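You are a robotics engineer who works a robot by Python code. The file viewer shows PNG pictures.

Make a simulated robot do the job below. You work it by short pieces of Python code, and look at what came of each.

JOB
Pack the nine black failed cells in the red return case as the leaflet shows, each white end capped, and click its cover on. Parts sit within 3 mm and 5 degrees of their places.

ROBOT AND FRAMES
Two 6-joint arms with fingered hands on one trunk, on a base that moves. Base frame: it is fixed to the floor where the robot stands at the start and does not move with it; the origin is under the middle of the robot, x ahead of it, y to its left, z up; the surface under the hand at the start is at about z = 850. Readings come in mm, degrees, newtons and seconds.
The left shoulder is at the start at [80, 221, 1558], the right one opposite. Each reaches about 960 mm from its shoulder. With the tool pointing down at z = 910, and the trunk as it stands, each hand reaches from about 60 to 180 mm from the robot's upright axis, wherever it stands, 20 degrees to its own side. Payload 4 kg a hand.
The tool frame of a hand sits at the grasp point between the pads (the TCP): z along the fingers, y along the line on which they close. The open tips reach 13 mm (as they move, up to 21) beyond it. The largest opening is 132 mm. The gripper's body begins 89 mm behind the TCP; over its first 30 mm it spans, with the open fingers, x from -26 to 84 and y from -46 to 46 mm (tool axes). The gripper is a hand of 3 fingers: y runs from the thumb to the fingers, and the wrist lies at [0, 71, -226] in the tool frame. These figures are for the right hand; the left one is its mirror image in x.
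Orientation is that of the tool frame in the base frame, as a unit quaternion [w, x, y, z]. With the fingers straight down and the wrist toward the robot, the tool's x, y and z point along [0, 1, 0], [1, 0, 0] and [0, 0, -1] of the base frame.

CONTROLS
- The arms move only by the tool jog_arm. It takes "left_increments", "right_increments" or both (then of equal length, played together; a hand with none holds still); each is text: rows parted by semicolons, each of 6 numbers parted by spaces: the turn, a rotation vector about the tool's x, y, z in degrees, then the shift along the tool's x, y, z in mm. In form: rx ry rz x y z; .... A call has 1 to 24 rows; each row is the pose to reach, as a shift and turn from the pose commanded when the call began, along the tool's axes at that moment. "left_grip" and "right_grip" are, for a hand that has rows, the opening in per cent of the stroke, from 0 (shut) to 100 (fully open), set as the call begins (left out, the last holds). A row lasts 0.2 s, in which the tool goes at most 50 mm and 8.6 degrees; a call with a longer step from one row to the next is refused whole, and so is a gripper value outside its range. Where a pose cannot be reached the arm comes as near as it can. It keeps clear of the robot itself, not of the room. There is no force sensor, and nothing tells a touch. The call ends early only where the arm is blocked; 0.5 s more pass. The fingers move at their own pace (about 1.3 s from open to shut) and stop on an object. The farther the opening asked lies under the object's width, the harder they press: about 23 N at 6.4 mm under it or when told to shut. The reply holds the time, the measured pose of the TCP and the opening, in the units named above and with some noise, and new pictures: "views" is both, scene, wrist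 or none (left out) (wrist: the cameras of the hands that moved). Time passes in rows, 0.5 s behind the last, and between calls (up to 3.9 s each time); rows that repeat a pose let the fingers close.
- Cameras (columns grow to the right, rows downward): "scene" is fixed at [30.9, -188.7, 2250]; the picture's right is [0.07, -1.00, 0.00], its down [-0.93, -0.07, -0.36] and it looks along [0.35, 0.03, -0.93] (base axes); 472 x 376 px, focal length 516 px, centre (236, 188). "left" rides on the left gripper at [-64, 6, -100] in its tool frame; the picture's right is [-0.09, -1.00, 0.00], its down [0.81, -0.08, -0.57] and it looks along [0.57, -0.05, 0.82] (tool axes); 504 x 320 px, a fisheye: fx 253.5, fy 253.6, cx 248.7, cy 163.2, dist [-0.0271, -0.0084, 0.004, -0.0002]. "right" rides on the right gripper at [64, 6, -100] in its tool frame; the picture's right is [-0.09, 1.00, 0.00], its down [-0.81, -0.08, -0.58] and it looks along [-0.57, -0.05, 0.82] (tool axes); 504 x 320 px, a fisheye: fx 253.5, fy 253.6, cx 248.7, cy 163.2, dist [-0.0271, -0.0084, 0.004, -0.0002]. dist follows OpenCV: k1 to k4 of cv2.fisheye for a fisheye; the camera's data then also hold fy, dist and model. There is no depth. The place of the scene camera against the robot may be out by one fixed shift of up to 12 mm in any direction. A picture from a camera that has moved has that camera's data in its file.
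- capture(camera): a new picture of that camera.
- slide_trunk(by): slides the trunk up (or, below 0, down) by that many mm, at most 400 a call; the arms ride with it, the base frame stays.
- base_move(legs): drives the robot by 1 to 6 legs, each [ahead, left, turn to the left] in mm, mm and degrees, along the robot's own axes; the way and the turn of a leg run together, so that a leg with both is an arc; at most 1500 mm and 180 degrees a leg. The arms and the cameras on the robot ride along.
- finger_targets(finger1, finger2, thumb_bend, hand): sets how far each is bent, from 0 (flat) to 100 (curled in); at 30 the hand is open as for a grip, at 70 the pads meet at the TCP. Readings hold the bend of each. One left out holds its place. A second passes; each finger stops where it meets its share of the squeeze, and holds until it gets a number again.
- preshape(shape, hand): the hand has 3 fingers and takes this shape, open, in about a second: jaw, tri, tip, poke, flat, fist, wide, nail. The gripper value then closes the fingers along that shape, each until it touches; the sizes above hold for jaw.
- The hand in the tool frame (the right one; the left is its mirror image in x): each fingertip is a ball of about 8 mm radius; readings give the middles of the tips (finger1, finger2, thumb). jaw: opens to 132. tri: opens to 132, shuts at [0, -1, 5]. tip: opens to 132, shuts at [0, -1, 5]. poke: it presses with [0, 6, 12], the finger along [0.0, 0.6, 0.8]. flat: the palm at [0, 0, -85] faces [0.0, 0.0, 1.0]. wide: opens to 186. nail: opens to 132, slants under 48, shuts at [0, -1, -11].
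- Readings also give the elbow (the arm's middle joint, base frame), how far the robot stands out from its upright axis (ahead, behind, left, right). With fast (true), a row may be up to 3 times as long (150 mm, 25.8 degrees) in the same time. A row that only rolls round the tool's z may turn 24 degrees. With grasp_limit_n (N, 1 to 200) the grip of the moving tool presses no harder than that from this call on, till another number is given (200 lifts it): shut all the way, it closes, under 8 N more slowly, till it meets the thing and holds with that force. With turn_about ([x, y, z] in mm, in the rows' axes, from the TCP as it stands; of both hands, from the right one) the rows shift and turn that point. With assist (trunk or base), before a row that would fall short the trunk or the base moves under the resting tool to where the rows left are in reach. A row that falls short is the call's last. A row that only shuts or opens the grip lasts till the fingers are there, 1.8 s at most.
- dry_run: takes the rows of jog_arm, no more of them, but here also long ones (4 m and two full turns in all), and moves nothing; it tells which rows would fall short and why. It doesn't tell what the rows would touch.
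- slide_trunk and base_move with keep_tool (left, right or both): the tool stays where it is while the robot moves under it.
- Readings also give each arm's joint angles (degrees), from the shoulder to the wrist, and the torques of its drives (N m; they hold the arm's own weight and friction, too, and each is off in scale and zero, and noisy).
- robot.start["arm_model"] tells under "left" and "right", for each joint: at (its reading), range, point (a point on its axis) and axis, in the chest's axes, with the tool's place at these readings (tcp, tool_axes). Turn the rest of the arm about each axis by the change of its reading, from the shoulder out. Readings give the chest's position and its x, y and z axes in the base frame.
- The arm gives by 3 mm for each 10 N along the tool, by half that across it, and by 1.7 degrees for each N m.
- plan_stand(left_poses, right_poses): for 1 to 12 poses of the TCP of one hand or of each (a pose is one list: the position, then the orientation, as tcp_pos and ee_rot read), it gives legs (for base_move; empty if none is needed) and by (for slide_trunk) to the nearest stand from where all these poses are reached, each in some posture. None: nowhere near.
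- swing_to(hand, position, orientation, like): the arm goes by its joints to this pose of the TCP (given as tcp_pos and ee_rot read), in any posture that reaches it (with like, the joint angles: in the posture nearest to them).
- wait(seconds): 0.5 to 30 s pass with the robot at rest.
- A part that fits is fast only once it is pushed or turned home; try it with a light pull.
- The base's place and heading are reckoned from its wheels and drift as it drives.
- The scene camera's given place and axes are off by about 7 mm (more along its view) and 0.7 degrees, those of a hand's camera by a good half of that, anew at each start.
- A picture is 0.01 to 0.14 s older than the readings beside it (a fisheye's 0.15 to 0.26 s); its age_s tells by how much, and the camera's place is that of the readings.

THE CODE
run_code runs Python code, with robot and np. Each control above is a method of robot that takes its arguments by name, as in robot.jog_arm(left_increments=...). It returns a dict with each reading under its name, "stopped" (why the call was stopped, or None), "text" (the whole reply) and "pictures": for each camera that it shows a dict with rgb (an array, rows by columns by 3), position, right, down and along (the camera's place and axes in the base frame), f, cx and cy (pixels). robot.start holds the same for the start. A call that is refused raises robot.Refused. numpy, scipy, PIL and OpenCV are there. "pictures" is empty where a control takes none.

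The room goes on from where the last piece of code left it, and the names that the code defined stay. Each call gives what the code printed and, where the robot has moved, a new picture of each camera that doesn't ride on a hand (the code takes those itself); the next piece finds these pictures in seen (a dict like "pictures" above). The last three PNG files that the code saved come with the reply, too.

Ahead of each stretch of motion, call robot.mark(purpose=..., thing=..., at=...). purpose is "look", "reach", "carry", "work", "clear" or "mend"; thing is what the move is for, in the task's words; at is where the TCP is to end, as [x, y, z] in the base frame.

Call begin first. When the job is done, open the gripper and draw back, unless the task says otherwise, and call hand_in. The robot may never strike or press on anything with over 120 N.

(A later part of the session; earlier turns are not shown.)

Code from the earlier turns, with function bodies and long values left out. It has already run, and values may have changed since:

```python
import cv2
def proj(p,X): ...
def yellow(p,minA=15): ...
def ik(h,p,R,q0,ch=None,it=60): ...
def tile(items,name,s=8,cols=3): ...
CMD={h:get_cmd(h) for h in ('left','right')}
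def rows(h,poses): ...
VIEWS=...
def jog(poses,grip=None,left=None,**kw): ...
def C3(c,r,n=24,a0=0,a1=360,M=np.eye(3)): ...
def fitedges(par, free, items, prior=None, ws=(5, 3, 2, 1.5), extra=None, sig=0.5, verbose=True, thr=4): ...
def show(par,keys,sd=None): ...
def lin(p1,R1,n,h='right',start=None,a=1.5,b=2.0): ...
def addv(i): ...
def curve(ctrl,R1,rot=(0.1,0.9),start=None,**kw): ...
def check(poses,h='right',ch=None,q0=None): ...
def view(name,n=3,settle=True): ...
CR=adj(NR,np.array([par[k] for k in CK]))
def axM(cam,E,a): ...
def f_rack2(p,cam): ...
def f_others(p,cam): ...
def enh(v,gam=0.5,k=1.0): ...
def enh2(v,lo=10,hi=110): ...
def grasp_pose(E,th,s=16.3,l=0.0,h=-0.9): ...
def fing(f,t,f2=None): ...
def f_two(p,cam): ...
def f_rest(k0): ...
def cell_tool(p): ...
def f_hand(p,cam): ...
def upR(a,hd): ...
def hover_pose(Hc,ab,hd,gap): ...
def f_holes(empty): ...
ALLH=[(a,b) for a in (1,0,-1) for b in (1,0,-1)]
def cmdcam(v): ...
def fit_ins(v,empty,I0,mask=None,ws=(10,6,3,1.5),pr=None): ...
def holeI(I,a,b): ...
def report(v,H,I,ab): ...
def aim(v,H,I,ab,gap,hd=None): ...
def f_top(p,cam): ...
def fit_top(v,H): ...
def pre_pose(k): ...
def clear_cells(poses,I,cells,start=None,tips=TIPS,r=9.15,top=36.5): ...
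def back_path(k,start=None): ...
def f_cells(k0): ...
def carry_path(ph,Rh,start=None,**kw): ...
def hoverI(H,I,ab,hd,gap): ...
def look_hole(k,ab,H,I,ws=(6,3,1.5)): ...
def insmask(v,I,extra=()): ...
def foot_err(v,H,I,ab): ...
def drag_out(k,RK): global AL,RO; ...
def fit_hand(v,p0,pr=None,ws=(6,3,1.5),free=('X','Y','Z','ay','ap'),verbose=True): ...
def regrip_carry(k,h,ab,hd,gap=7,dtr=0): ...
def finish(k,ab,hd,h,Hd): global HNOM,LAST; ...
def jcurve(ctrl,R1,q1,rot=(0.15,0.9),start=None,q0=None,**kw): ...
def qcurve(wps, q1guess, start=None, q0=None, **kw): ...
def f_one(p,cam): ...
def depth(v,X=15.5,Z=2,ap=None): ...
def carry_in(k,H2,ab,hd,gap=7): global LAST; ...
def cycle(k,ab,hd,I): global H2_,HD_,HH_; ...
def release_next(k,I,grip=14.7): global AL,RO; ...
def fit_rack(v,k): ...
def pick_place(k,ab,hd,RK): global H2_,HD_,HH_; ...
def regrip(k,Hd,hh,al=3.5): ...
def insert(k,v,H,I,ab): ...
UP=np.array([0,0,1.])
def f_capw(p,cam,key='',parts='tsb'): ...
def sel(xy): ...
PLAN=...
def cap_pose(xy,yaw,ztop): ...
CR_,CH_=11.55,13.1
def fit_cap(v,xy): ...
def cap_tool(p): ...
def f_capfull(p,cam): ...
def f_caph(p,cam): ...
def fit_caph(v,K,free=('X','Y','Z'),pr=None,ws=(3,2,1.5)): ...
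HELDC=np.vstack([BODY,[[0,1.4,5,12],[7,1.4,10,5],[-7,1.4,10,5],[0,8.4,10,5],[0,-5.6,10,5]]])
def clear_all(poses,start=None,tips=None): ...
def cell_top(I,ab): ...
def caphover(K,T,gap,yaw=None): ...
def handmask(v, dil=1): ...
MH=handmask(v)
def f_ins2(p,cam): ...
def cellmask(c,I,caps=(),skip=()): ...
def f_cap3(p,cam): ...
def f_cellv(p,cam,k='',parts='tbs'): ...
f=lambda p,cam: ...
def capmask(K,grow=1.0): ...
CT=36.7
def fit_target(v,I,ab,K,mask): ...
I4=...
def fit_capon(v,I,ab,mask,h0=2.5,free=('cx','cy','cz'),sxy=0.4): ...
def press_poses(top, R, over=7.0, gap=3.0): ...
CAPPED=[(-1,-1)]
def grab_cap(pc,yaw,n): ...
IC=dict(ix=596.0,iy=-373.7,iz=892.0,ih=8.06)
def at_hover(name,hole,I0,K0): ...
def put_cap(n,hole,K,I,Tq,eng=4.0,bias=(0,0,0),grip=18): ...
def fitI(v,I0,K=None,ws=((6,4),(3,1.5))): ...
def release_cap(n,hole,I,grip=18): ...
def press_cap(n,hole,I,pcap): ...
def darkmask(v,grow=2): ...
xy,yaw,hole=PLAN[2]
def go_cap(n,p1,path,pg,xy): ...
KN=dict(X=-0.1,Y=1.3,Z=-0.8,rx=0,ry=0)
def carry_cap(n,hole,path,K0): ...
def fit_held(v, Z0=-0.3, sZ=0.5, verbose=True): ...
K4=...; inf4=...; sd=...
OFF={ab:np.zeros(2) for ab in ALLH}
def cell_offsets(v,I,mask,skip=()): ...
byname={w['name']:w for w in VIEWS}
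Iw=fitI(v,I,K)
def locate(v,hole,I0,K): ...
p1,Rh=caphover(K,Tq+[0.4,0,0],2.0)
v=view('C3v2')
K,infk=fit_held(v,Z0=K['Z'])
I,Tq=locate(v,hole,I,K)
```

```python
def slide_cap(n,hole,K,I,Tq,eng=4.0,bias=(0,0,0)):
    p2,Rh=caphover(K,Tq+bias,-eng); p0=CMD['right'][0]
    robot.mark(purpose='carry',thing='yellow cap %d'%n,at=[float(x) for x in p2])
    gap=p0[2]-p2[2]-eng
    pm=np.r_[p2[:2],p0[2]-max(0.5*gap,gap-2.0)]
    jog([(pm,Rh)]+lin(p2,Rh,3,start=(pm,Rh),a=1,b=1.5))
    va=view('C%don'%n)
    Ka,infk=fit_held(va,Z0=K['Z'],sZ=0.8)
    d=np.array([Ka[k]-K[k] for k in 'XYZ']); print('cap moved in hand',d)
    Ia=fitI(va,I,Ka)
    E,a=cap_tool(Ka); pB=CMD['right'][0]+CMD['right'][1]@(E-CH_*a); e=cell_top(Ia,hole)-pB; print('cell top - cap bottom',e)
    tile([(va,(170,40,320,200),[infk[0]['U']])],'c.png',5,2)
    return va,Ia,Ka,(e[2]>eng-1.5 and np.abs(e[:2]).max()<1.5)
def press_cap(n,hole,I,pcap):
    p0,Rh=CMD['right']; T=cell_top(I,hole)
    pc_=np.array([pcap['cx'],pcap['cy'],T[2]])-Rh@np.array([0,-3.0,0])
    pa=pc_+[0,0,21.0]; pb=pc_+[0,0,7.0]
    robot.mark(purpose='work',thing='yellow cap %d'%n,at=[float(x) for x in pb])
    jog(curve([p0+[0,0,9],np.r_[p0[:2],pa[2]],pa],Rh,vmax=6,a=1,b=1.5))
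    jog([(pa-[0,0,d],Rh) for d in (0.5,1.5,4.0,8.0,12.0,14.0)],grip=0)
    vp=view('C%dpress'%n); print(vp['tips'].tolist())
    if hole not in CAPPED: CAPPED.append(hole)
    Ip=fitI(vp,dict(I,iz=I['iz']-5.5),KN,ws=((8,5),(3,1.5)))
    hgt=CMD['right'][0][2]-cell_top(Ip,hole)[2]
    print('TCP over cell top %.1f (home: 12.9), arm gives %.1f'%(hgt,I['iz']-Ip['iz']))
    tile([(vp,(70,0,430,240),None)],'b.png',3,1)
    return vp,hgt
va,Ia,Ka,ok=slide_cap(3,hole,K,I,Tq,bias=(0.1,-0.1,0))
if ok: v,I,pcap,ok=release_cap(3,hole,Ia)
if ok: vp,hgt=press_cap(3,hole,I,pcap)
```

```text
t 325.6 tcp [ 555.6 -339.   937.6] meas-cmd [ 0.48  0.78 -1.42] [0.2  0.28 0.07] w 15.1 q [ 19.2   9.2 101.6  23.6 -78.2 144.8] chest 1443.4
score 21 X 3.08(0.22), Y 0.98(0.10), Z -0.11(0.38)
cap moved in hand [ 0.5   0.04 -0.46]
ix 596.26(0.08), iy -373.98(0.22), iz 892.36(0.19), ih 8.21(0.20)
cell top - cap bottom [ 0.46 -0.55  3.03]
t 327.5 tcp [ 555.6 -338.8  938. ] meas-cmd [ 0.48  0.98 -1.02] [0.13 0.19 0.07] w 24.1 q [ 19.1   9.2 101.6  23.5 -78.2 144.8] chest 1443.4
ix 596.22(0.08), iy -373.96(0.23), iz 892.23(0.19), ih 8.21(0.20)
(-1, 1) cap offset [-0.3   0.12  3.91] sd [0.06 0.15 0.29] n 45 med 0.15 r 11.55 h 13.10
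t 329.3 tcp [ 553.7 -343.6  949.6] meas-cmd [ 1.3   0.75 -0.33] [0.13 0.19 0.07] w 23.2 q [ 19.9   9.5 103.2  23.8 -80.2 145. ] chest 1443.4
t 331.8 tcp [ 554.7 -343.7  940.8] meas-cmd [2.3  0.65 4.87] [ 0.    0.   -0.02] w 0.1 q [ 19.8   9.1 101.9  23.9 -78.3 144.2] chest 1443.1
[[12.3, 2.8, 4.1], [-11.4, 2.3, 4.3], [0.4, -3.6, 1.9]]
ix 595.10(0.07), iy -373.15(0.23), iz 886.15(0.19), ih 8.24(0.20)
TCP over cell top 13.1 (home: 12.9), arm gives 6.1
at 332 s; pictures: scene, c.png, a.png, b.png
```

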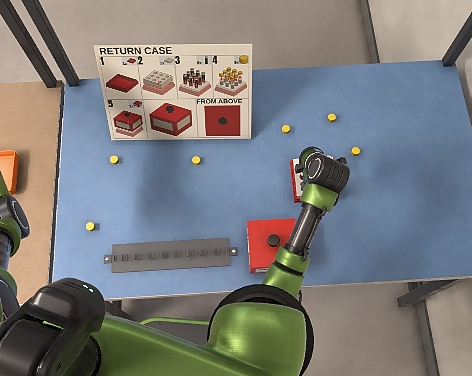

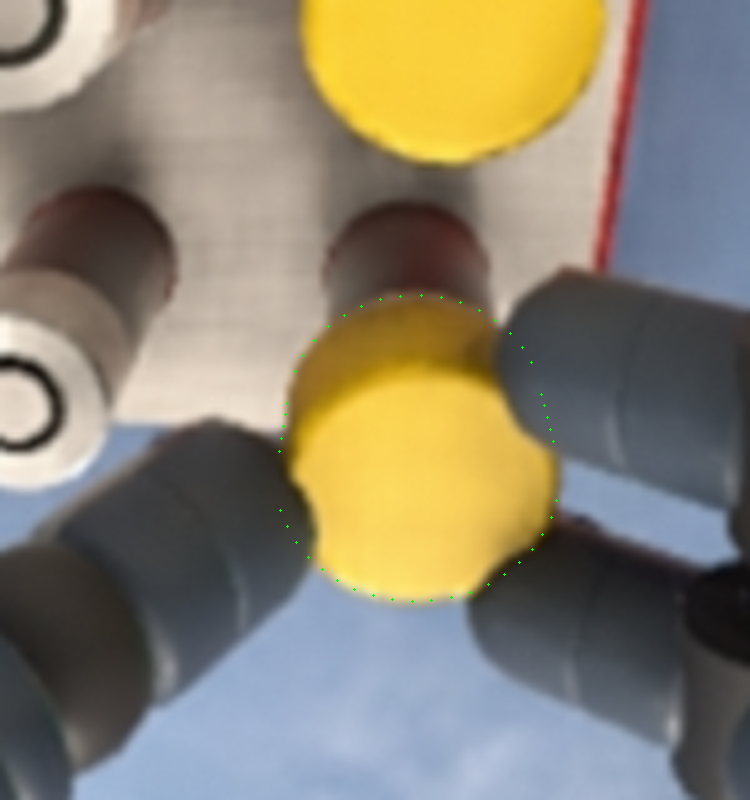

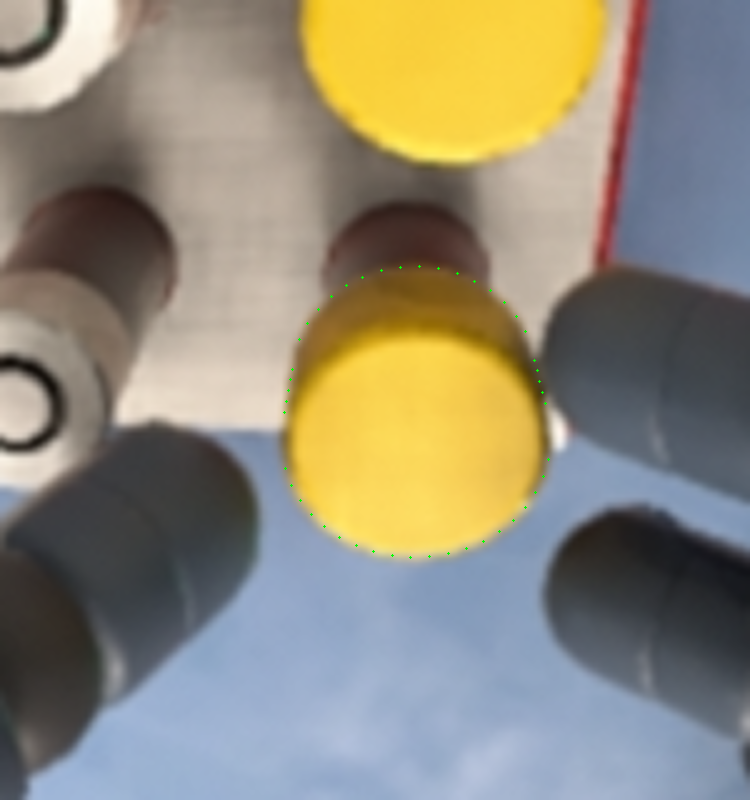

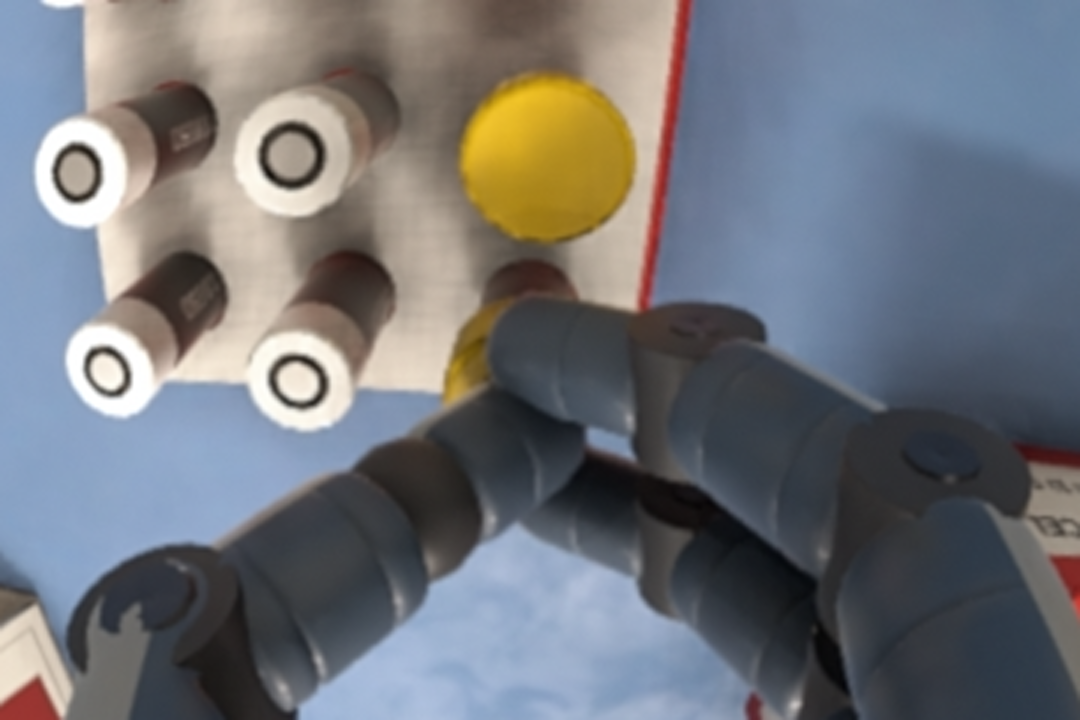

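```python
p0,Rh=CMD['right']
xy,yaw,hole=PLAN[3]
pg,Rg=cap_pose(xy,yaw,866.5); pp_=pg+[0,0,26]
p1=p0+[0,0,20]
q1,e=ik('right',pp_,Rg,[-45,5,100,18,-68,152]); print(q1,e)
path=jcurve([p1+[0,10,45],[550,-80,1010],pp_+[30,-50,110],pp_+[0,0,45],pp_],Rg,q1,start=(p1,Rh),vmax=47)
o,qe=check(path); print(o.round(0).T,qe, clear_all(path,start=(p1,Rh)).round(1))
print(robot.dry_run(right_increments=rows('right',[(p1,Rh)]+path+[(pg,Rg)]))['text'][:600])
```

```text
[-52.44  19.95  78.76  14.34 -61.16 157.82] 0.001051198682437747
[[ 552.  550.  546.  540.  533.  524.  515.  505.  494.  482.  470.  457.  444.  430.  416.  410.  409.]
 [-338. -306. -261. -216. -170. -126.  -81.  -38.    5.   47.   88.  127.  166.  202.  236.  248.  249.]
 [ 965.  978.  987.  992.  994.  995.  995.  994.  991.  987.  981.  974.  964.  949.  926.  902.  893.]
 [  25.   21.   16.   12.    9.    7.    5.    4.    4.    4.    4.    6.    8.   11.   14.   14.   14.]
 [   0.    0.    0.    0.    0.    0.    0.    0.    0.    0.    0.    0.    0.    0.    0.    0.    0.]
 [  74.   80.   88.   91.   93.  101.  117.  143.  144.  145.  147.  151.  157.  165.  175.  179.  179.]
 [ 223.  213.  203.  202.  207.  212.  218.  224.  230.  237.  243.  249.  255.  254.  249.  242.  238.]
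 [ 103.  116.  125.  130.  132.  133.  133.  132.  129.  125.  119.  112.  102.   87.   64.   40.   31.]] [-52.44  19.95  78.75  14.34 -61.16 157.82] [15.7 26.1 42.7 75.5 99.  99.  99.  99.  99.  99.  99.  99.  99.  99.  99.  99.  99. ]
every row is in reach
right fingertips at the last pose, as now bent (base frame): [[421.0, 244.0, 862.0], [398.0, 251.0, 862.0], [411.0, 252.0, 864.0]]
at 332 s; pictures: scene
```

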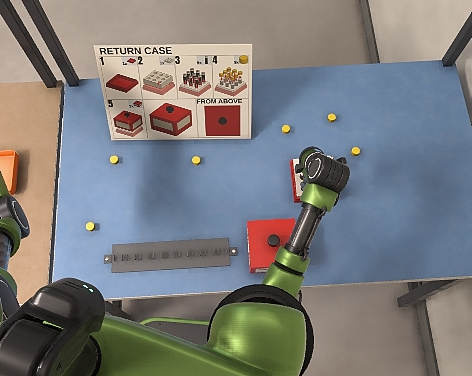

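```python
best_=None
for rot in [(0.05,0.9),(0.05,0.75),(0.05,0.65),(0.1,0.7)]:
    pt=curve([p1+[0,10,45],[550,-80,1010],pp_+[30,-50,110],pp_+[0,0,45],pp_],Rg,rot=rot,start=(p1,Rh),vmax=47)
    o,qe=check(pt); print(rot,o[:,3].min().round(1),o[:,5:].min(0).round(0),len(pt))
    if best_ is None or o[:,3].min()>best_[0]+1: best_=(o[:,3].min(),pt)
path=best_[1]
assert best_[0]>8
v,pc=go_cap(4,p1,path,pg,xy)
```

```text
(0.05, 0.9) 9.1 [ 74. 203.  31.] 17
(0.05, 0.75) 13.9 [ 74. 203.  31.] 17
(0.05, 0.65) 13.9 [ 75. 203.  31.] 17
(0.1, 0.7) 13.9 [ 74. 203.  31.] 17
t 333.4 tcp [ 554.2 -345.1  955. ] meas-cmd [ 1.8  -0.75 -0.93] [-0.03  0.16 -0.02] w 0.1 q [ 19.9   9.7 104.   23.7 -80.9 145.3] chest 1443.4
t 337.4 tcp [410.3 249.4 891. ] meas-cmd [ 0.94  0.36 -1.8 ] [ 0.    0.   -0.19] w 27.3 q [-52.7  19.5  79.3  13.9 -61.  158.2] chest 1441.8
edges [(44, 0.16)]
cx 402.75(0.20), cy 250.16(0.12), cz 868.34(0.41)
vs expected [-6.18  2.45] prior z 867.5
at 338 s; pictures: scene, a.png, b.png
```

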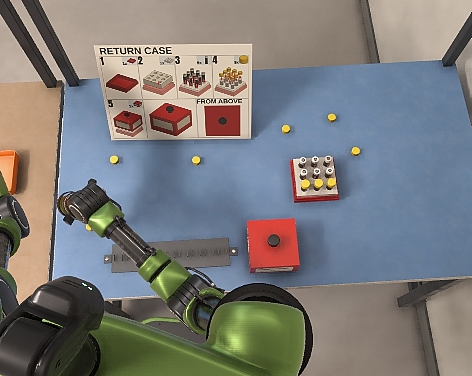

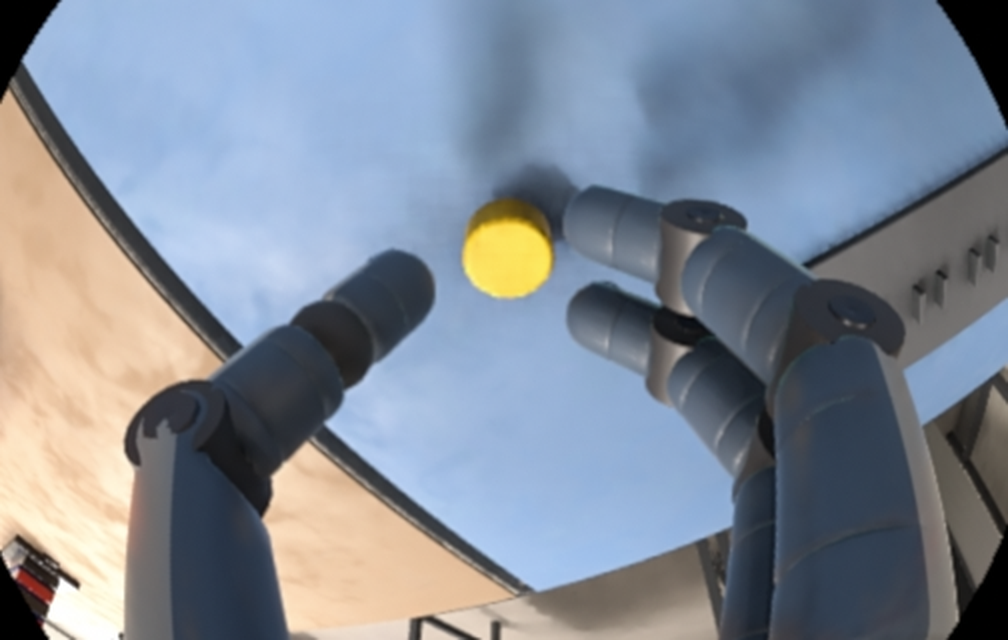

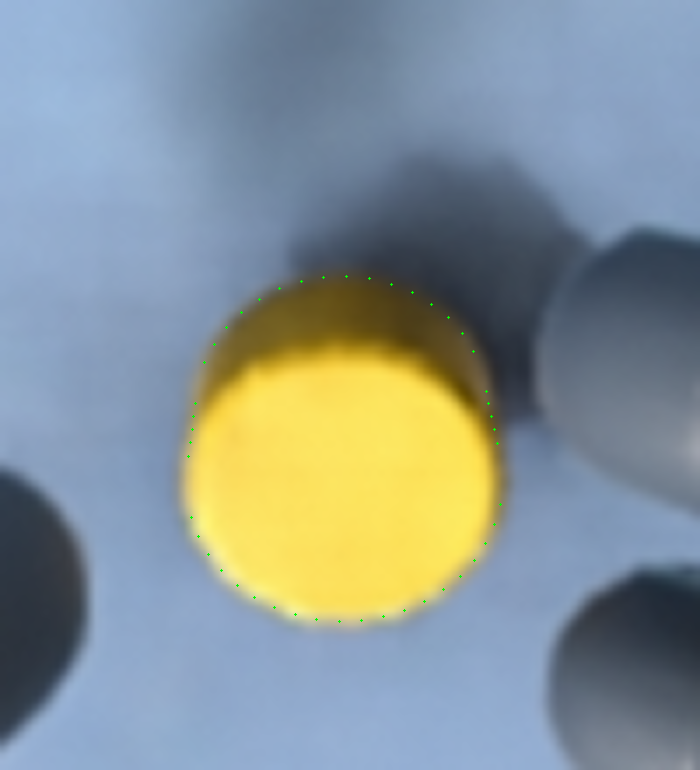

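```python
def grab_cap(pc,yaw,n):
    pg,Rg=cap_pose((pc['cx'],pc['cy']),yaw,pc['cz'])
    robot.mark(purpose='reach',thing='yellow cap %d'%n,at=[float(x) for x in pg])
    jog(curve([pg+[0,0,16],pg+[0,0,8],pg],Rg,vmax=13,a=1,b=2))
    jog([CMD['right']]*2,grip=12.5,grasp_limit_n=15)
    v=view('C%dh'%n,settle=False)
    print(v['tips'].tolist(),v['w'])
    K,inf=fit_held(v,Z0=-0.3,sZ=0.7)
    tile([(v,(205,70,305,180),[inf[0]['U']])],'b.png',7,1)
    return v,K
v,K=grab_cap(dict(pc,cz=867.9,cx=pc['cx']+0.2),yaw,4)
p0=CMD['right'][0]
IC=dict(ix=595.9,iy=-373.6,iz=892.2,ih=8.08)
ph,Rh=caphover(KN,cell_top(IC,hole),6.5)
for rot in [(0.25,0.9),(0.35,0.92)]:
    path=curve([p0+[0,0,55],p0+[30,-40,150],[560,-70,1000],ph+[-5,30,45],ph+[0,0,22],ph],Rh,rot=rot,vmax=44,b=3.5)
    o,qe=check(path); print(o.round(0).T,qe, clear_all(path,tips=HELDC).round(1))
```

```text
t 339.0 tcp [403.9 252.2 866.7] meas-cmd [ 0.51  0.71 -1.5 ] [ 0.    0.   -0.19] w 27.3 q [-53.5  19.2  76.   13.9 -57.2 158. ] chest 1441.8
t 340.3 tcp [403.5 252.1 866.3] meas-cmd [ 0.11  0.61 -1.9 ] [ 0.    0.   -0.19] w 17.7 q [-53.5  19.1  76.   13.9 -57.2 158. ] chest 1441.7
[[11.9, 15.7, 4.8], [-12.5, 15.2, 3.9], [-0.4, -16.2, 3.3]] 17.7
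score 21 X 0.87(0.27), Y 1.61(0.10), Z -0.54(0.39)
[[ 404.  410.  424.  440.  456.  471.  486.  500.  513.  526.  537.  548.  559.  568.  577.  585.  590.  592.  592.]
 [ 251.  240.  211.  175.  137.   97.   58.   18.  -22.  -62. -102. -141. -180. -219. -257. -295. -323. -337. -338.]
 [ 879.  908.  936.  955.  967.  976.  982.  986.  988.  990.  990.  989.  987.  985.  980.  974.  965.  954.  948.]
 [  14.   14.   16.   19.   21.   23.   24.   25.   25.   25.   26.   26.   26.   25.   25.   24.   24.   25.   26.]
 [   0.    0.    0.    0.    0.    0.    0.    0.    0.    0.    0.    0.    0.    0.    0.    0.    0.    0.    0.]
 [ 179.  175.  166.  157.  149.  144.  139.  137.  135.  133.  115.  105.  105.  106.  106.  104.  103.  101.  100.]
 [ 235.  245.  249.  247.  243.  238.  234.  228.  220.  212.  203.  194.  186.  178.  174.  179.  189.  192.  190.]
 [  17.   46.   74.   93.  105.  114.  120.  124.  126.  128.  128.  127.  125.  123.  118.  112.  103.   92.   86.]] [ 17.43  15.25  94.9   22.56 -76.89 146.08] [99.  99.  99.  99.  99.  99.  99.  99.  99.  99.  99.  99.  99.  96.9 64.2 37.6 20.9  9.1  3.1]
[[ 404.  410.  424.  439.  454.  469.  484.  497.  510.  523.  534.  545.  555.  564.  572.  580.  586.  590.  592.  592.]
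 [ 251.  240.  213.  178.  141.  103.   64.   25.  -14.  -53.  -92. -130. -167. -202. -237. -270. -301. -324. -337. -338.]
 [ 879.  907.  935.  953.  966.  975.  981.  985.  988.  990.  990.  990.  988.  986.  983.  978.  972.  965.  954.  948.]
 [  14.   14.   16.   19.   22.   26.   29.   27.   26.   25.   24.   25.   25.   27.   28.   28.   26.   25.   25.   26.]
 [   0.    0.    0.    0.    0.    0.    0.    0.    0.    0.    0.    0.    0.    0.    0.    0.    0.    0.    0.    0.]
 [ 179.  175.  167.  158.  150.  144.  139.  135.  132.  130.  118.  107.  106.  107.  106.  105.  103.  103.  101.  100.]
 [ 235.  245.  249.  248.  243.  238.  232.  226.  220.  215.  208.  200.  191.  183.  176.  175.  181.  189.  192.  190.]
 [  17.   45.   73.   91.  104.  113.  119.  123.  126.  128.  128.  128.  126.  124.  121.  116.  110.  103.   92.   86.]] [ 17.43  15.25  94.9   22.56 -76.89 146.08] [99.  99.  99.  99.  99.  99.  99.  99.  99.  99.  99.  99.  99.  99.  80.8 54.3 34.3 20.2  8.9  3.1]
at 340 s; pictures: scene, b.png
```

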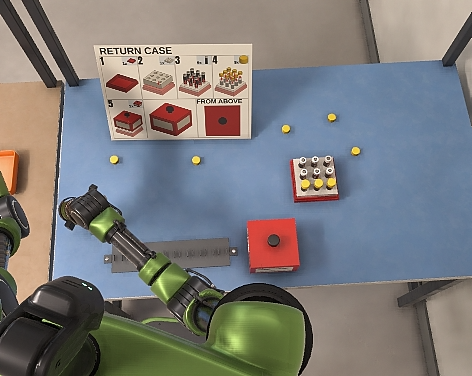

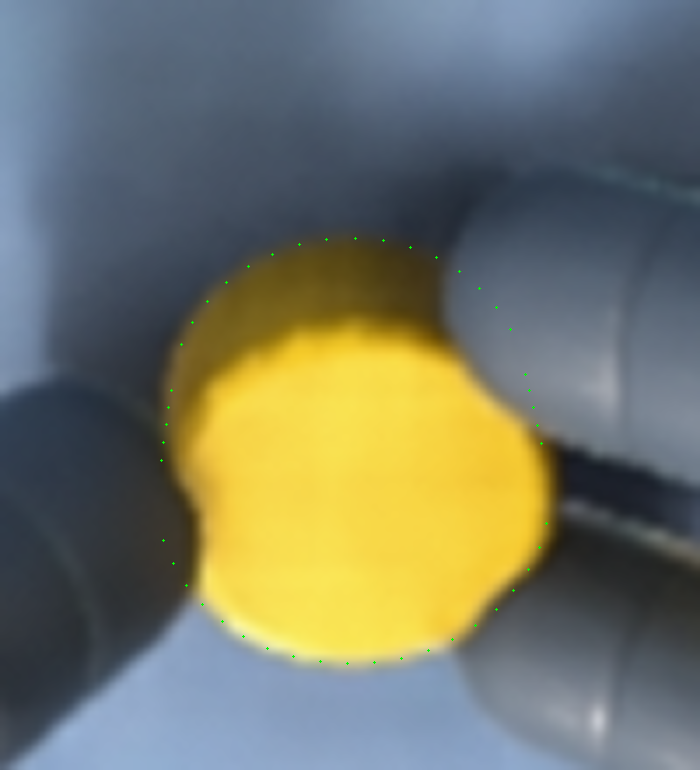

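```python
YAWP=-167
KN=dict(X=0.2,Y=1.4,Z=-0.6,rx=0,ry=0)
ph,Rh=caphover(KN,cell_top(IC,hole)+np.r_[OFF[hole],0],6.0)
path=curve([p0+[0,0,55],p0+[30,-40,150],[560,-70,1000],ph+[-5,30,45],ph+[0,0,22],ph],Rh,rot=(0.25,0.9),vmax=44,b=3.5)
o,qe=check(path); print(o[:,3].min(),o[:,5:].min(0),qe, clear_all(path,tips=HELDC).round(1)[-4:])
def look_hover(name,hole,I0,K0):
    v=view(name); print(v['tips'].tolist(),v['w'])
    K,infk=fit_held(v,Z0=K0['Z'])
    I,Tq=locate(v,hole,I0,K)
    try:
        T2,inft=fit_target(v,I,hole,K,np.maximum(MH,darkmask(v))); print('band - predicted',T2-Tq); pt=[inft[0]['U'][inft[0]['ok']]]
    except Exception as e: pt=[]
    tile([(v,(70,0,430,240),[infk[0]['U']]+pt)],'a.png',4,1)
    return v,K,I,Tq
def carry_cap(n,hole,path,K0):
    robot.mark(purpose='carry',thing='yellow cap %d'%n,at=[float(x) for x in path[-1][0]-[0,0,9]])
    jog(path)
    v,K,I,Tq=look_hover('C%dv'%n,hole,IC,K0)
    m=np.maximum(np.maximum(MH,darkmask(v)),capmask(K,1.5))
    for ab in CAPPED:
        try: fit_capon(v,I,ab,m)
        except Exception as e: print(ab,'not seen')
    return v,K,I,Tq
v,K,I,Tq=carry_cap(4,hole,path,K)
```

```text
14.225953514268184 [ 99.47 172.8   17.08] [ 16.73  14.77  95.52  19.32 -75.12 151.28] [37.7 20.9  8.9  2.8]
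t 344.6 tcp [ 592.5 -337.2  946.3] meas-cmd [ 0.03  0.09 -1.1 ] [ 0.02 -0.16  0.07] w 18.0 q [ 16.8  14.   96.6  19.4 -75.2 151.1] chest 1443.0
[[11.9, 15.7, 4.8], [-11.7, 15.7, 5.0], [-0.4, -16.2, 3.3]] 18.0
score 30 X 0.75(0.17), Y 1.19(0.08), Z -0.12(0.29)
ix 616.72(13.95), iy -420.52(9.87), iz 865.15(42.97), ih 12.38(0.85)
tops {(1, 1): [0.78, 1.64]} -> cell top - cap bottom [ 17.85 -46.91 -32.57]
code33:8: RuntimeWarning: invalid value encountered in sqrt
  c=r/L; s=np.sqrt(1-c*c); out=[]
code14:38: RuntimeWarning: invalid value encountered in cast
  ui=np.clip(np.round(U).astype(int),0,[img.shape[1]-1,img.shape[0]-1])
edges [(1, 1.81)]
x 608.81(0.58), y -385.33(0.59), z 901.85
cell offset from hole [-0.22  0.12]
band - predicted [-0.52 -0.13  0.  ]
(-1, -1) not seen
(-1, 0) not seen
(-1, 1) cap offset [ 0.   -0.23  6.04] sd [0.4  0.22 1.37] n 7 med 0.23 r 11.55 h 13.10
at 345 s; pictures: scene, a.png
```

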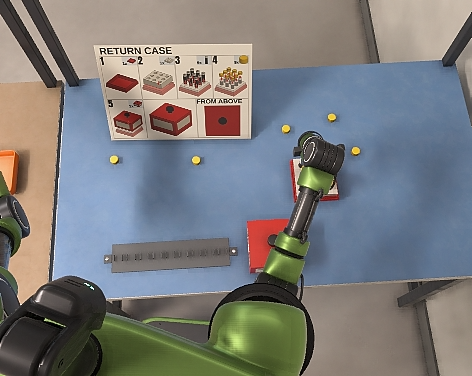

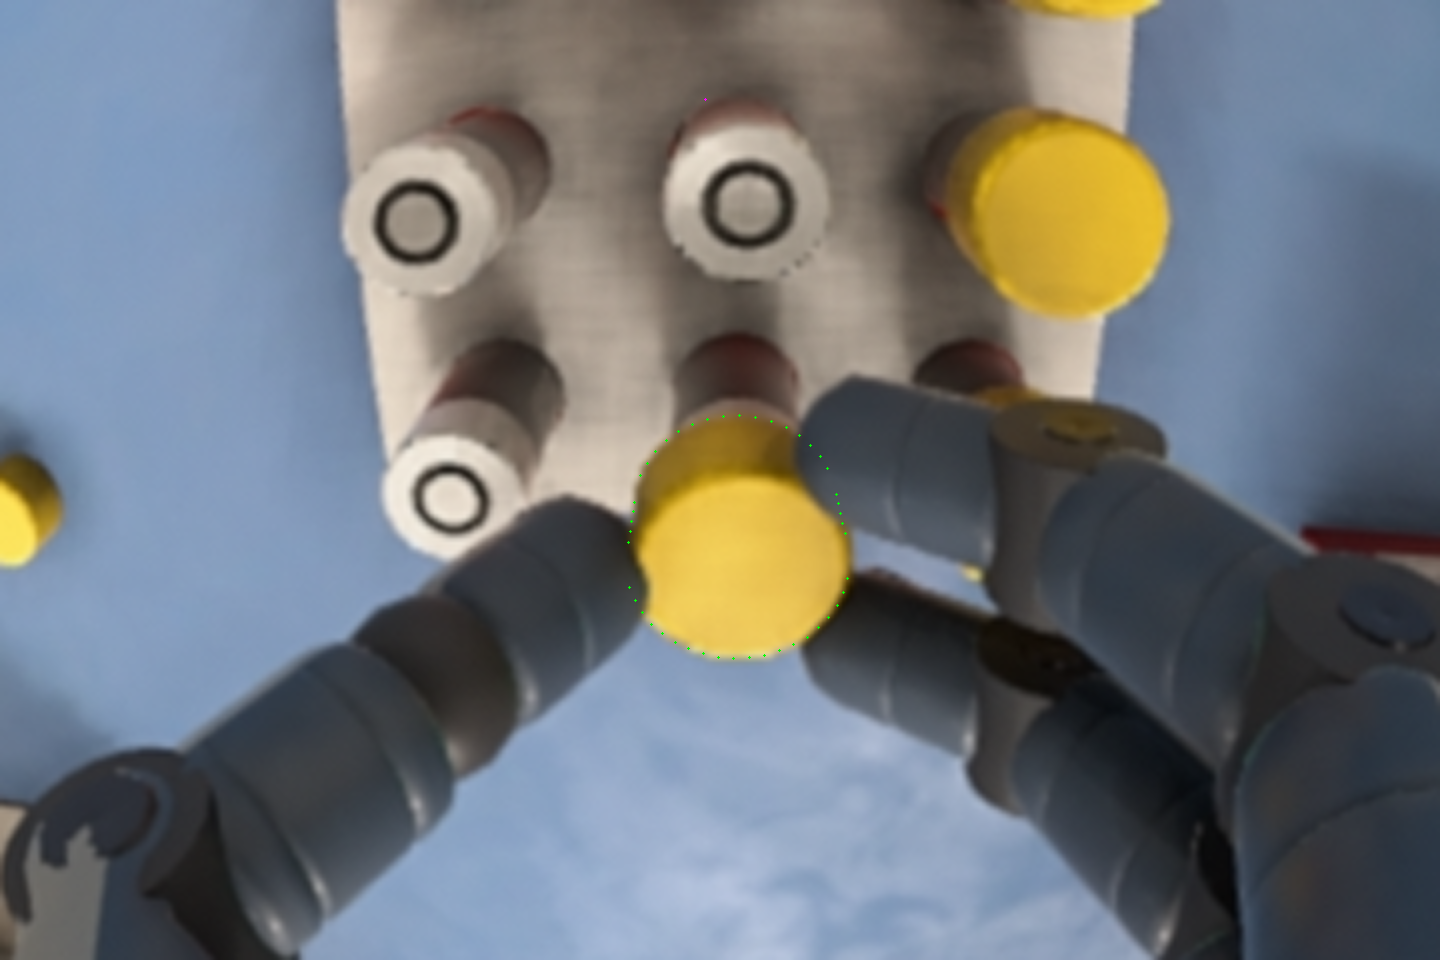

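```python
w=byname['C2v2']; cw=cmdcam(w); Iw=fitI(w,IC,KN)
for ab in [(0,-1),(0,0),(1,0)]:
    T=cell_top(Iw,ab)+np.r_[OFF[ab],0]; p=dict(x=T[0],y=T[1],z=T[2],r1=4.7,r2=3.6)
    p,inf,sd=fitedges(p,['x','y','r1','r2'],[(w['rgb'],MH,lambda p:cw,lambda p,cam:[C3([p['x'],p['y'],p['z']],p['r1'],30),C3([p['x'],p['y'],p['z']],p['r2'],30)])],{},ws=(1.2,1.0),thr=8); print(ab,np.array([p['x'],p['y']])-T[:2],p['r1'],p['r2'])
def mk_feat(c,I0,skip=()):
    def f(p,cam):
        F=f_ins2(p,cam)
        return F
    def g(p,cam):
        F=[]
        for ab in ALLH:
            H=holeI(p,*ab)
            if ab not in CAPPED and ab not in skip:
                T=H+np.r_[OFF[ab],CT]; F+=[C3(T,8.92,24),C3(T,4.75,16),C3(T,3.55,16)]
        return F or [C3([0,0,0],1,4)]
    def h(p,cam):
        return [C3(holeI(p,*ab),9.5,12,-60,60,axM(cam,holeI(p,*ab),UP)) for ab in ALLH]
    return f,g,h
def topmask(c,I):
    m=np.zeros((320,504),np.uint8)
    for ab in ALLH:
        cp=ab in CAPPED
        P=np.vstack([proj(c,C3(holeI(I,*ab)+[0,0,z],12.3 if cp else 9.8,24)[0]) for z in (CT-12,CT+(4.5 if cp else 0))])
        cv2.fillConvexPoly(m,cv2.convexHull(np.round(P).astype(np.int32)),1)
    return m
def fitI(v,I0,K=None,ws=((6,4),(3,1.5)),skip=(),dbg=False):
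    c=cmdcam(v); I={k:I0[k] for k in ('ix','iy','iz','ih')}
    pr={'ih':(8.08,0.12),'ix':(I['ix'],2),'iy':(I['iy'],2),'iz':(I['iz'],2)}
    base=np.maximum(MH,darkmask(v)*cv2.dilate(MH,np.ones((31,31),np.uint8)))
    if K is not None: base=np.maximum(base,capmask(K,1.5))
    f,g,h=mk_feat(c,I,skip)
    for j,w_ in enumerate(list(ws)+[(1.2,)]):
        items=[(v['rgb'],np.maximum(base,cellmask(c,I,caps=CAPPED)),lambda p:c,f),(v['rgb'],np.maximum(base,topmask(c,I)),lambda p:c,h)]
        if j==len(ws): items.append((v['rgb'],base,lambda p:c,g))
        I,info,sd=fitedges(I,['ix','iy','iz','ih'],items,pr,ws=w_,thr=10,verbose=dbg)
    show(I,['ix','iy','iz','ih'],sd)
    if dbg: tile([(v,(70,0,430,240),[i['U'][i['ok']] for i in info])],'a.png',4,1)
    return I
for nm in ['C1rel2','C2v2','C3v2']:
    cp=CAPPED; CAPPED={'C1rel2':cp[:1],'C2v2':cp[:1],'C3v2':cp[:2]}[nm]
    fitI(byname[nm] if nm in byname else [w for w in VIEWS if w['name']==nm][0],IC,KN,skip=[{'C1rel2':(-1,-1),'C2v2':(-1,0),'C3v2':(-1,1)}[nm]]); CAPPED=cp
I=fitI(v,IC,K,skip=[hole],dbg=True)
```

```text
ix 595.60(0.08), iy -372.85(0.08), iz 891.86(0.18), ih 8.02(0.10)
edges [(60, 0.06)]
(0, -1) [ 0.1  -0.04] 4.967436846954281 3.4585558855965797
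edges [(60, 0.06)]
(0, 0) [-0.05 -0.08] 4.98081859040527 3.4575350907189093
edges [(60, 0.06)]
(1, 0) [0.13 0.03] 4.980636206154765 3.397270425836974
ix 596.12(0.03), iy -373.71(0.05), iz 891.65(0.07), ih 8.10(0.04)
ix 595.57(0.03), iy -372.88(0.04), iz 891.86(0.07), ih 8.06(0.04)
ix 595.84(0.04), iy -373.04(0.05), iz 892.87(0.09), ih 8.24(0.05)
edges [(20, 0.12), (54, 0.09)]
edges [(22, 0.11), (58, 0.09)]
edges [(22, 0.22), (57, 0.12), (155, 0.33)]
ix 595.32(0.03), iy -372.27(0.05), iz 891.77(0.12), ih 8.11(0.06)
at 345 s; pictures: a.png
```

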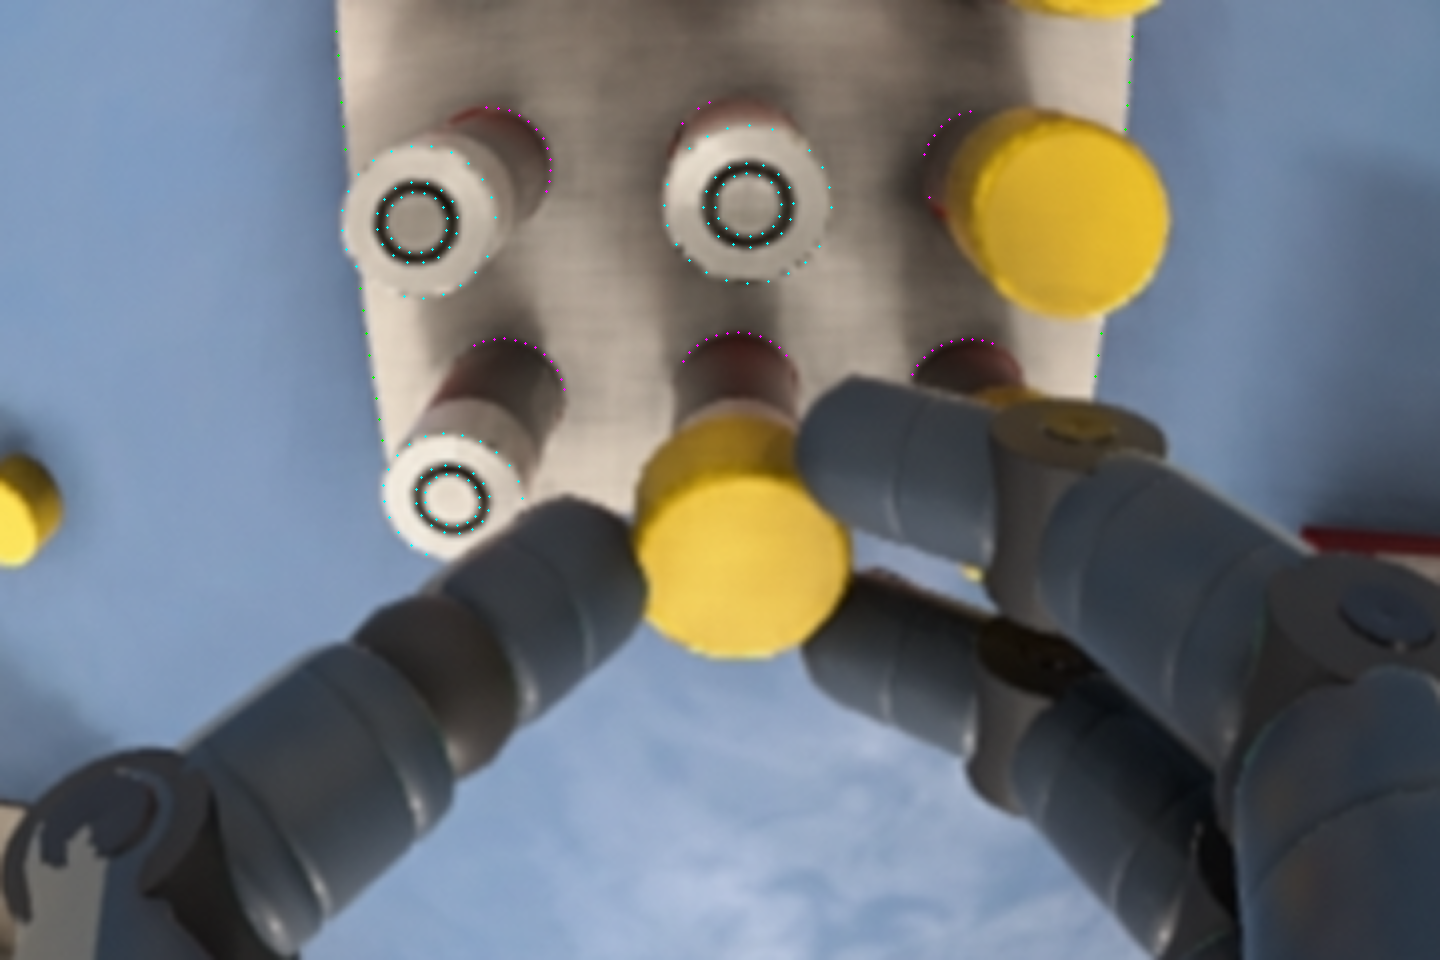

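```python
def mk_feat(c,I0,skip=()):
    def g(p,cam):
        F=[]
        for ab in ALLH:
            H=holeI(p,*ab)
            if ab not in CAPPED and ab not in skip:
                T=H+np.r_[OFF[ab],CT]; F+=[C3(T,8.92,24),C3(T,4.97,16),C3(T,3.45,16)]
        return F or [C3([0,0,0],1,4)]
    def h(p,cam):
        return [C3(holeI(p,*ab),9.5,12,-60,60,axM(cam,holeI(p,*ab),UP)) for ab in ALLH]
    return f_ins2,g,h
def locate(v,hole,I0,K):
    I=fitI(v,I0,K,skip=[hole])
    o=cell_offsets(v,I,np.maximum(np.maximum(MH,darkmask(v)*cv2.dilate(MH,np.ones((31,31),np.uint8))),capmask(K,1.5)),skip=[hole])
    T=cell_top(I,hole)+np.r_[OFF[hole],0]
    E,a=cap_tool(K); pB=CMD['right'][0]+CMD['right'][1]@(E-CH_*a)
    print('tops',{k:(o[k]-OFF[k]).round(2).tolist() for k in o},'-> cell top - cap bottom',T-pB)
    return I,T
I,Tq=locate(v,hole,IC,K)
T2,inft=fit_target(v,I,hole,K,np.maximum(MH,darkmask(v))); print(T2-Tq)
def near_cap(n,hole,K,I,Tq):
    res=np.array([IC['ix']-I['ix'],IC['iy']-I['iy'],0])
    p1,Rh=caphover(K,Tq+0.45*res,2.0)
    jog(lin(p1,Rh,2,a=1,b=1))
    return look_hover('C%dv2'%n,hole,I,K)
v,K,I,Tq=near_cap(4,hole,K,I,Tq)
```

```text
ix 595.35(0.03), iy -372.29(0.04), iz 891.83(0.11), ih 8.11(0.05)
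tops {(1, 1): [0.05, 0.07], (1, 0): [0.02, 0.01], (0, 0): [0.03, -0.06]} -> cell top - cap bottom [-0.9   1.8  -5.89]
edges [(14, 0.09)]
x 590.52(0.18), y -336.42(0.09), z 928.53
cell offset from hole [0.24 0.31]
[-0.06  0.06  0.  ]
t 346.1 tcp [ 592.6 -334.9  943.6] meas-cmd [0.77 1.17 0.09] [-0.07 -0.09  0.07] w 18.0 q [ 16.6  13.6  96.5  19.3 -74.6 151.1] chest 1442.9
[[11.9, 15.7, 4.8], [-11.7, 15.7, 5.0], [-0.4, -16.2, 3.3]] 18.0
score 30 X 0.63(0.18), Y 1.18(0.08), Z 0.09(0.29)
ix 596.03(0.03), iy -373.06(0.04), iz 892.12(0.10), ih 8.11(0.05)
tops {(1, 1): [0.07, 0.06], (1, 0): [0.01, 0.0], (0, 0): [0.02, -0.02]} -> cell top - cap bottom [ 0.45 -0.3  -1.5 ]
edges [(18, 0.11)]
x 591.19(0.13), y -337.18(0.08), z 928.82
cell offset from hole [0.23 0.33]
band - predicted [-0.07  0.08  0.  ]
at 347 s; pictures: scene, a.png
```

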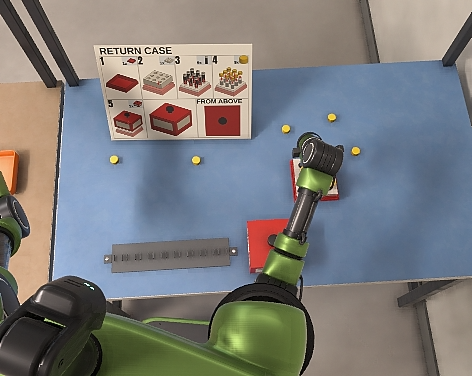

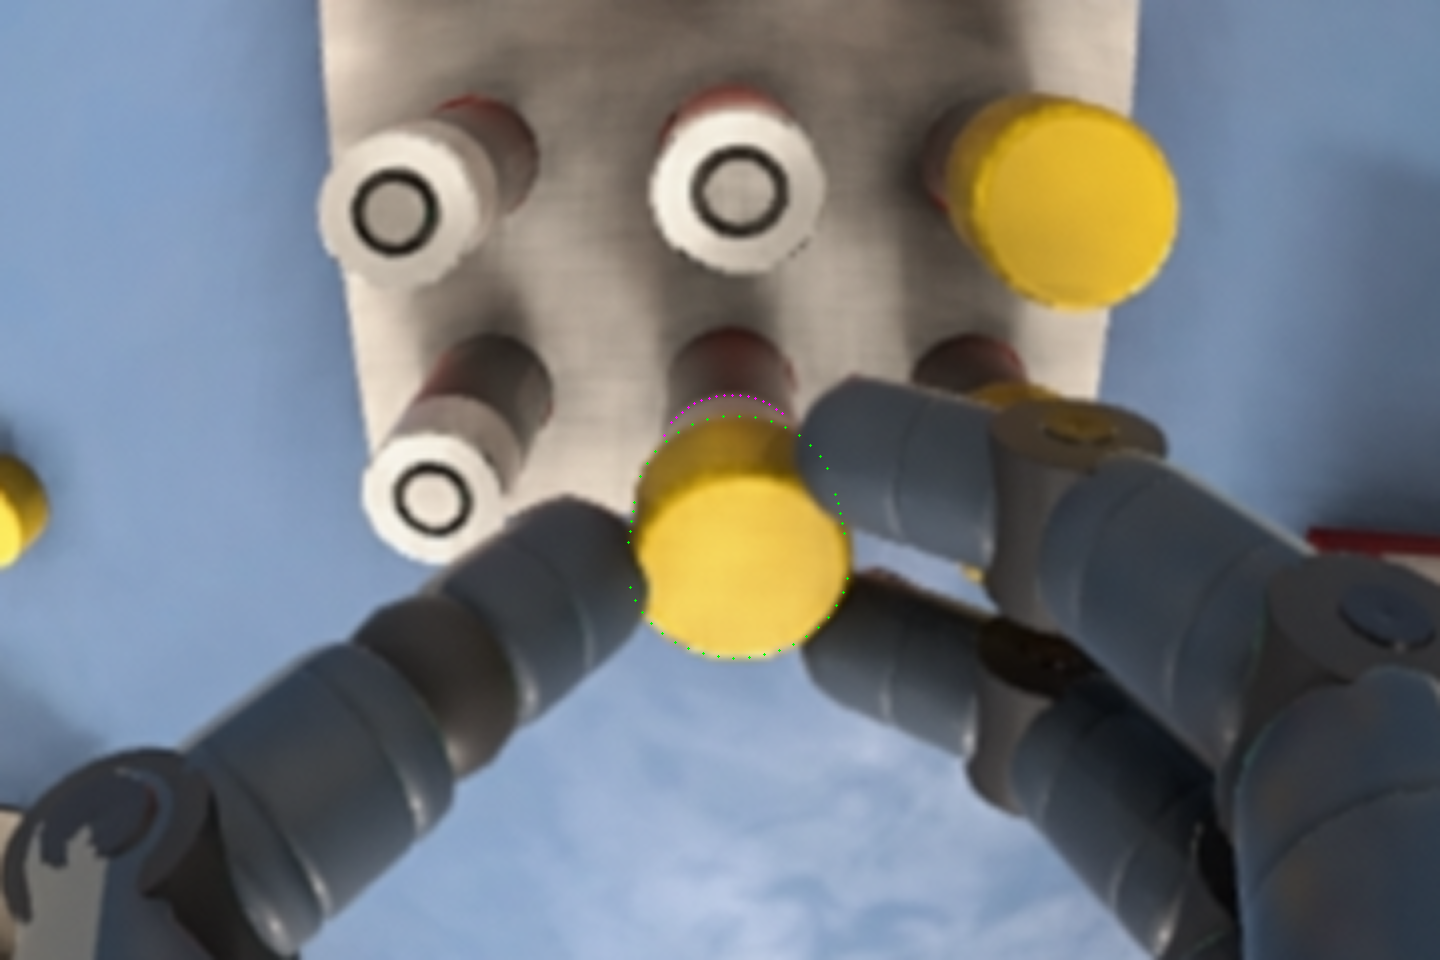

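```python
def finish_cap(n,hole,K,I,Tq,eng=3.5,bias=(0.15,-0.2,0)):
    va,Ia,Ka,ok=slide_cap(n,hole,K,I,Tq,eng=eng,bias=bias)
    if not ok: print('NOT ON'); return False
    v,I,pcap,ok=release_cap(n,hole,Ia)
    if not ok: print('NOT SEATED'); return False
    vp,hgt=press_cap(n,hole,I,pcap); return True
ok=finish_cap(4,hole,K,I,Tq)
```

```text
t 347.6 tcp [ 593.3 -336.4  938.5] meas-cmd [ 0.87  0.17 -0.01] [-0.07 -0.09  0.07] w 18.0 q [ 16.6  13.5  95.9  19.3 -73.9 150.8] chest 1442.9
score 25 X 0.28(0.23), Y 1.07(0.09), Z 0.56(0.35)
cap moved in hand [-0.35 -0.11  0.47]
ix 596.32(0.03), iy -373.23(0.04), iz 891.32(0.10), ih 8.08(0.05)
cell top - cap bottom [-0.17 -0.59  3.17]
t 349.3 tcp [ 593.3 -336.5  938.6] meas-cmd [0.87 0.07 0.09] [-0.07 -0.09  0.07] w 24.1 q [ 16.6  13.5  95.9  19.4 -73.9 150.8] chest 1442.9
ix 596.31(0.03), iy -373.23(0.04), iz 891.24(0.10), ih 8.09(0.05)
(0, 1) cap offset [0.54 0.08 4.18] sd [0.06 0.16 0.29] n 46 med 0.13 r 11.55 h 13.10
t 351.2 tcp [ 591.2 -338.   948.5] meas-cmd [ 2.32  0.26 -0.44] [-0.07 -0.09  0.07] w 24.5 q [ 16.9  13.5  97.5  19.4 -75.5 151.1] chest 1442.9
t 353.5 tcp [ 589.3 -337.1  939.7] meas-cmd [0.42 1.16 4.76] [-0.29 -0.36  0.07] w 0.0 q [ 16.9  13.3  96.3  19.5 -73.9 150.5] chest 1442.6
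[[12.0, 2.6, 4.0], [-12.3, 2.7, 3.3], [0.4, -2.0, 2.0]]
ix 595.43(0.03), iy -372.45(0.05), iz 885.67(0.11), ih 8.05(0.05)
TCP over cell top 12.6 (home: 12.9), arm gives 5.6
at 354 s; pictures: scene, c.png, a.png, b.png
```

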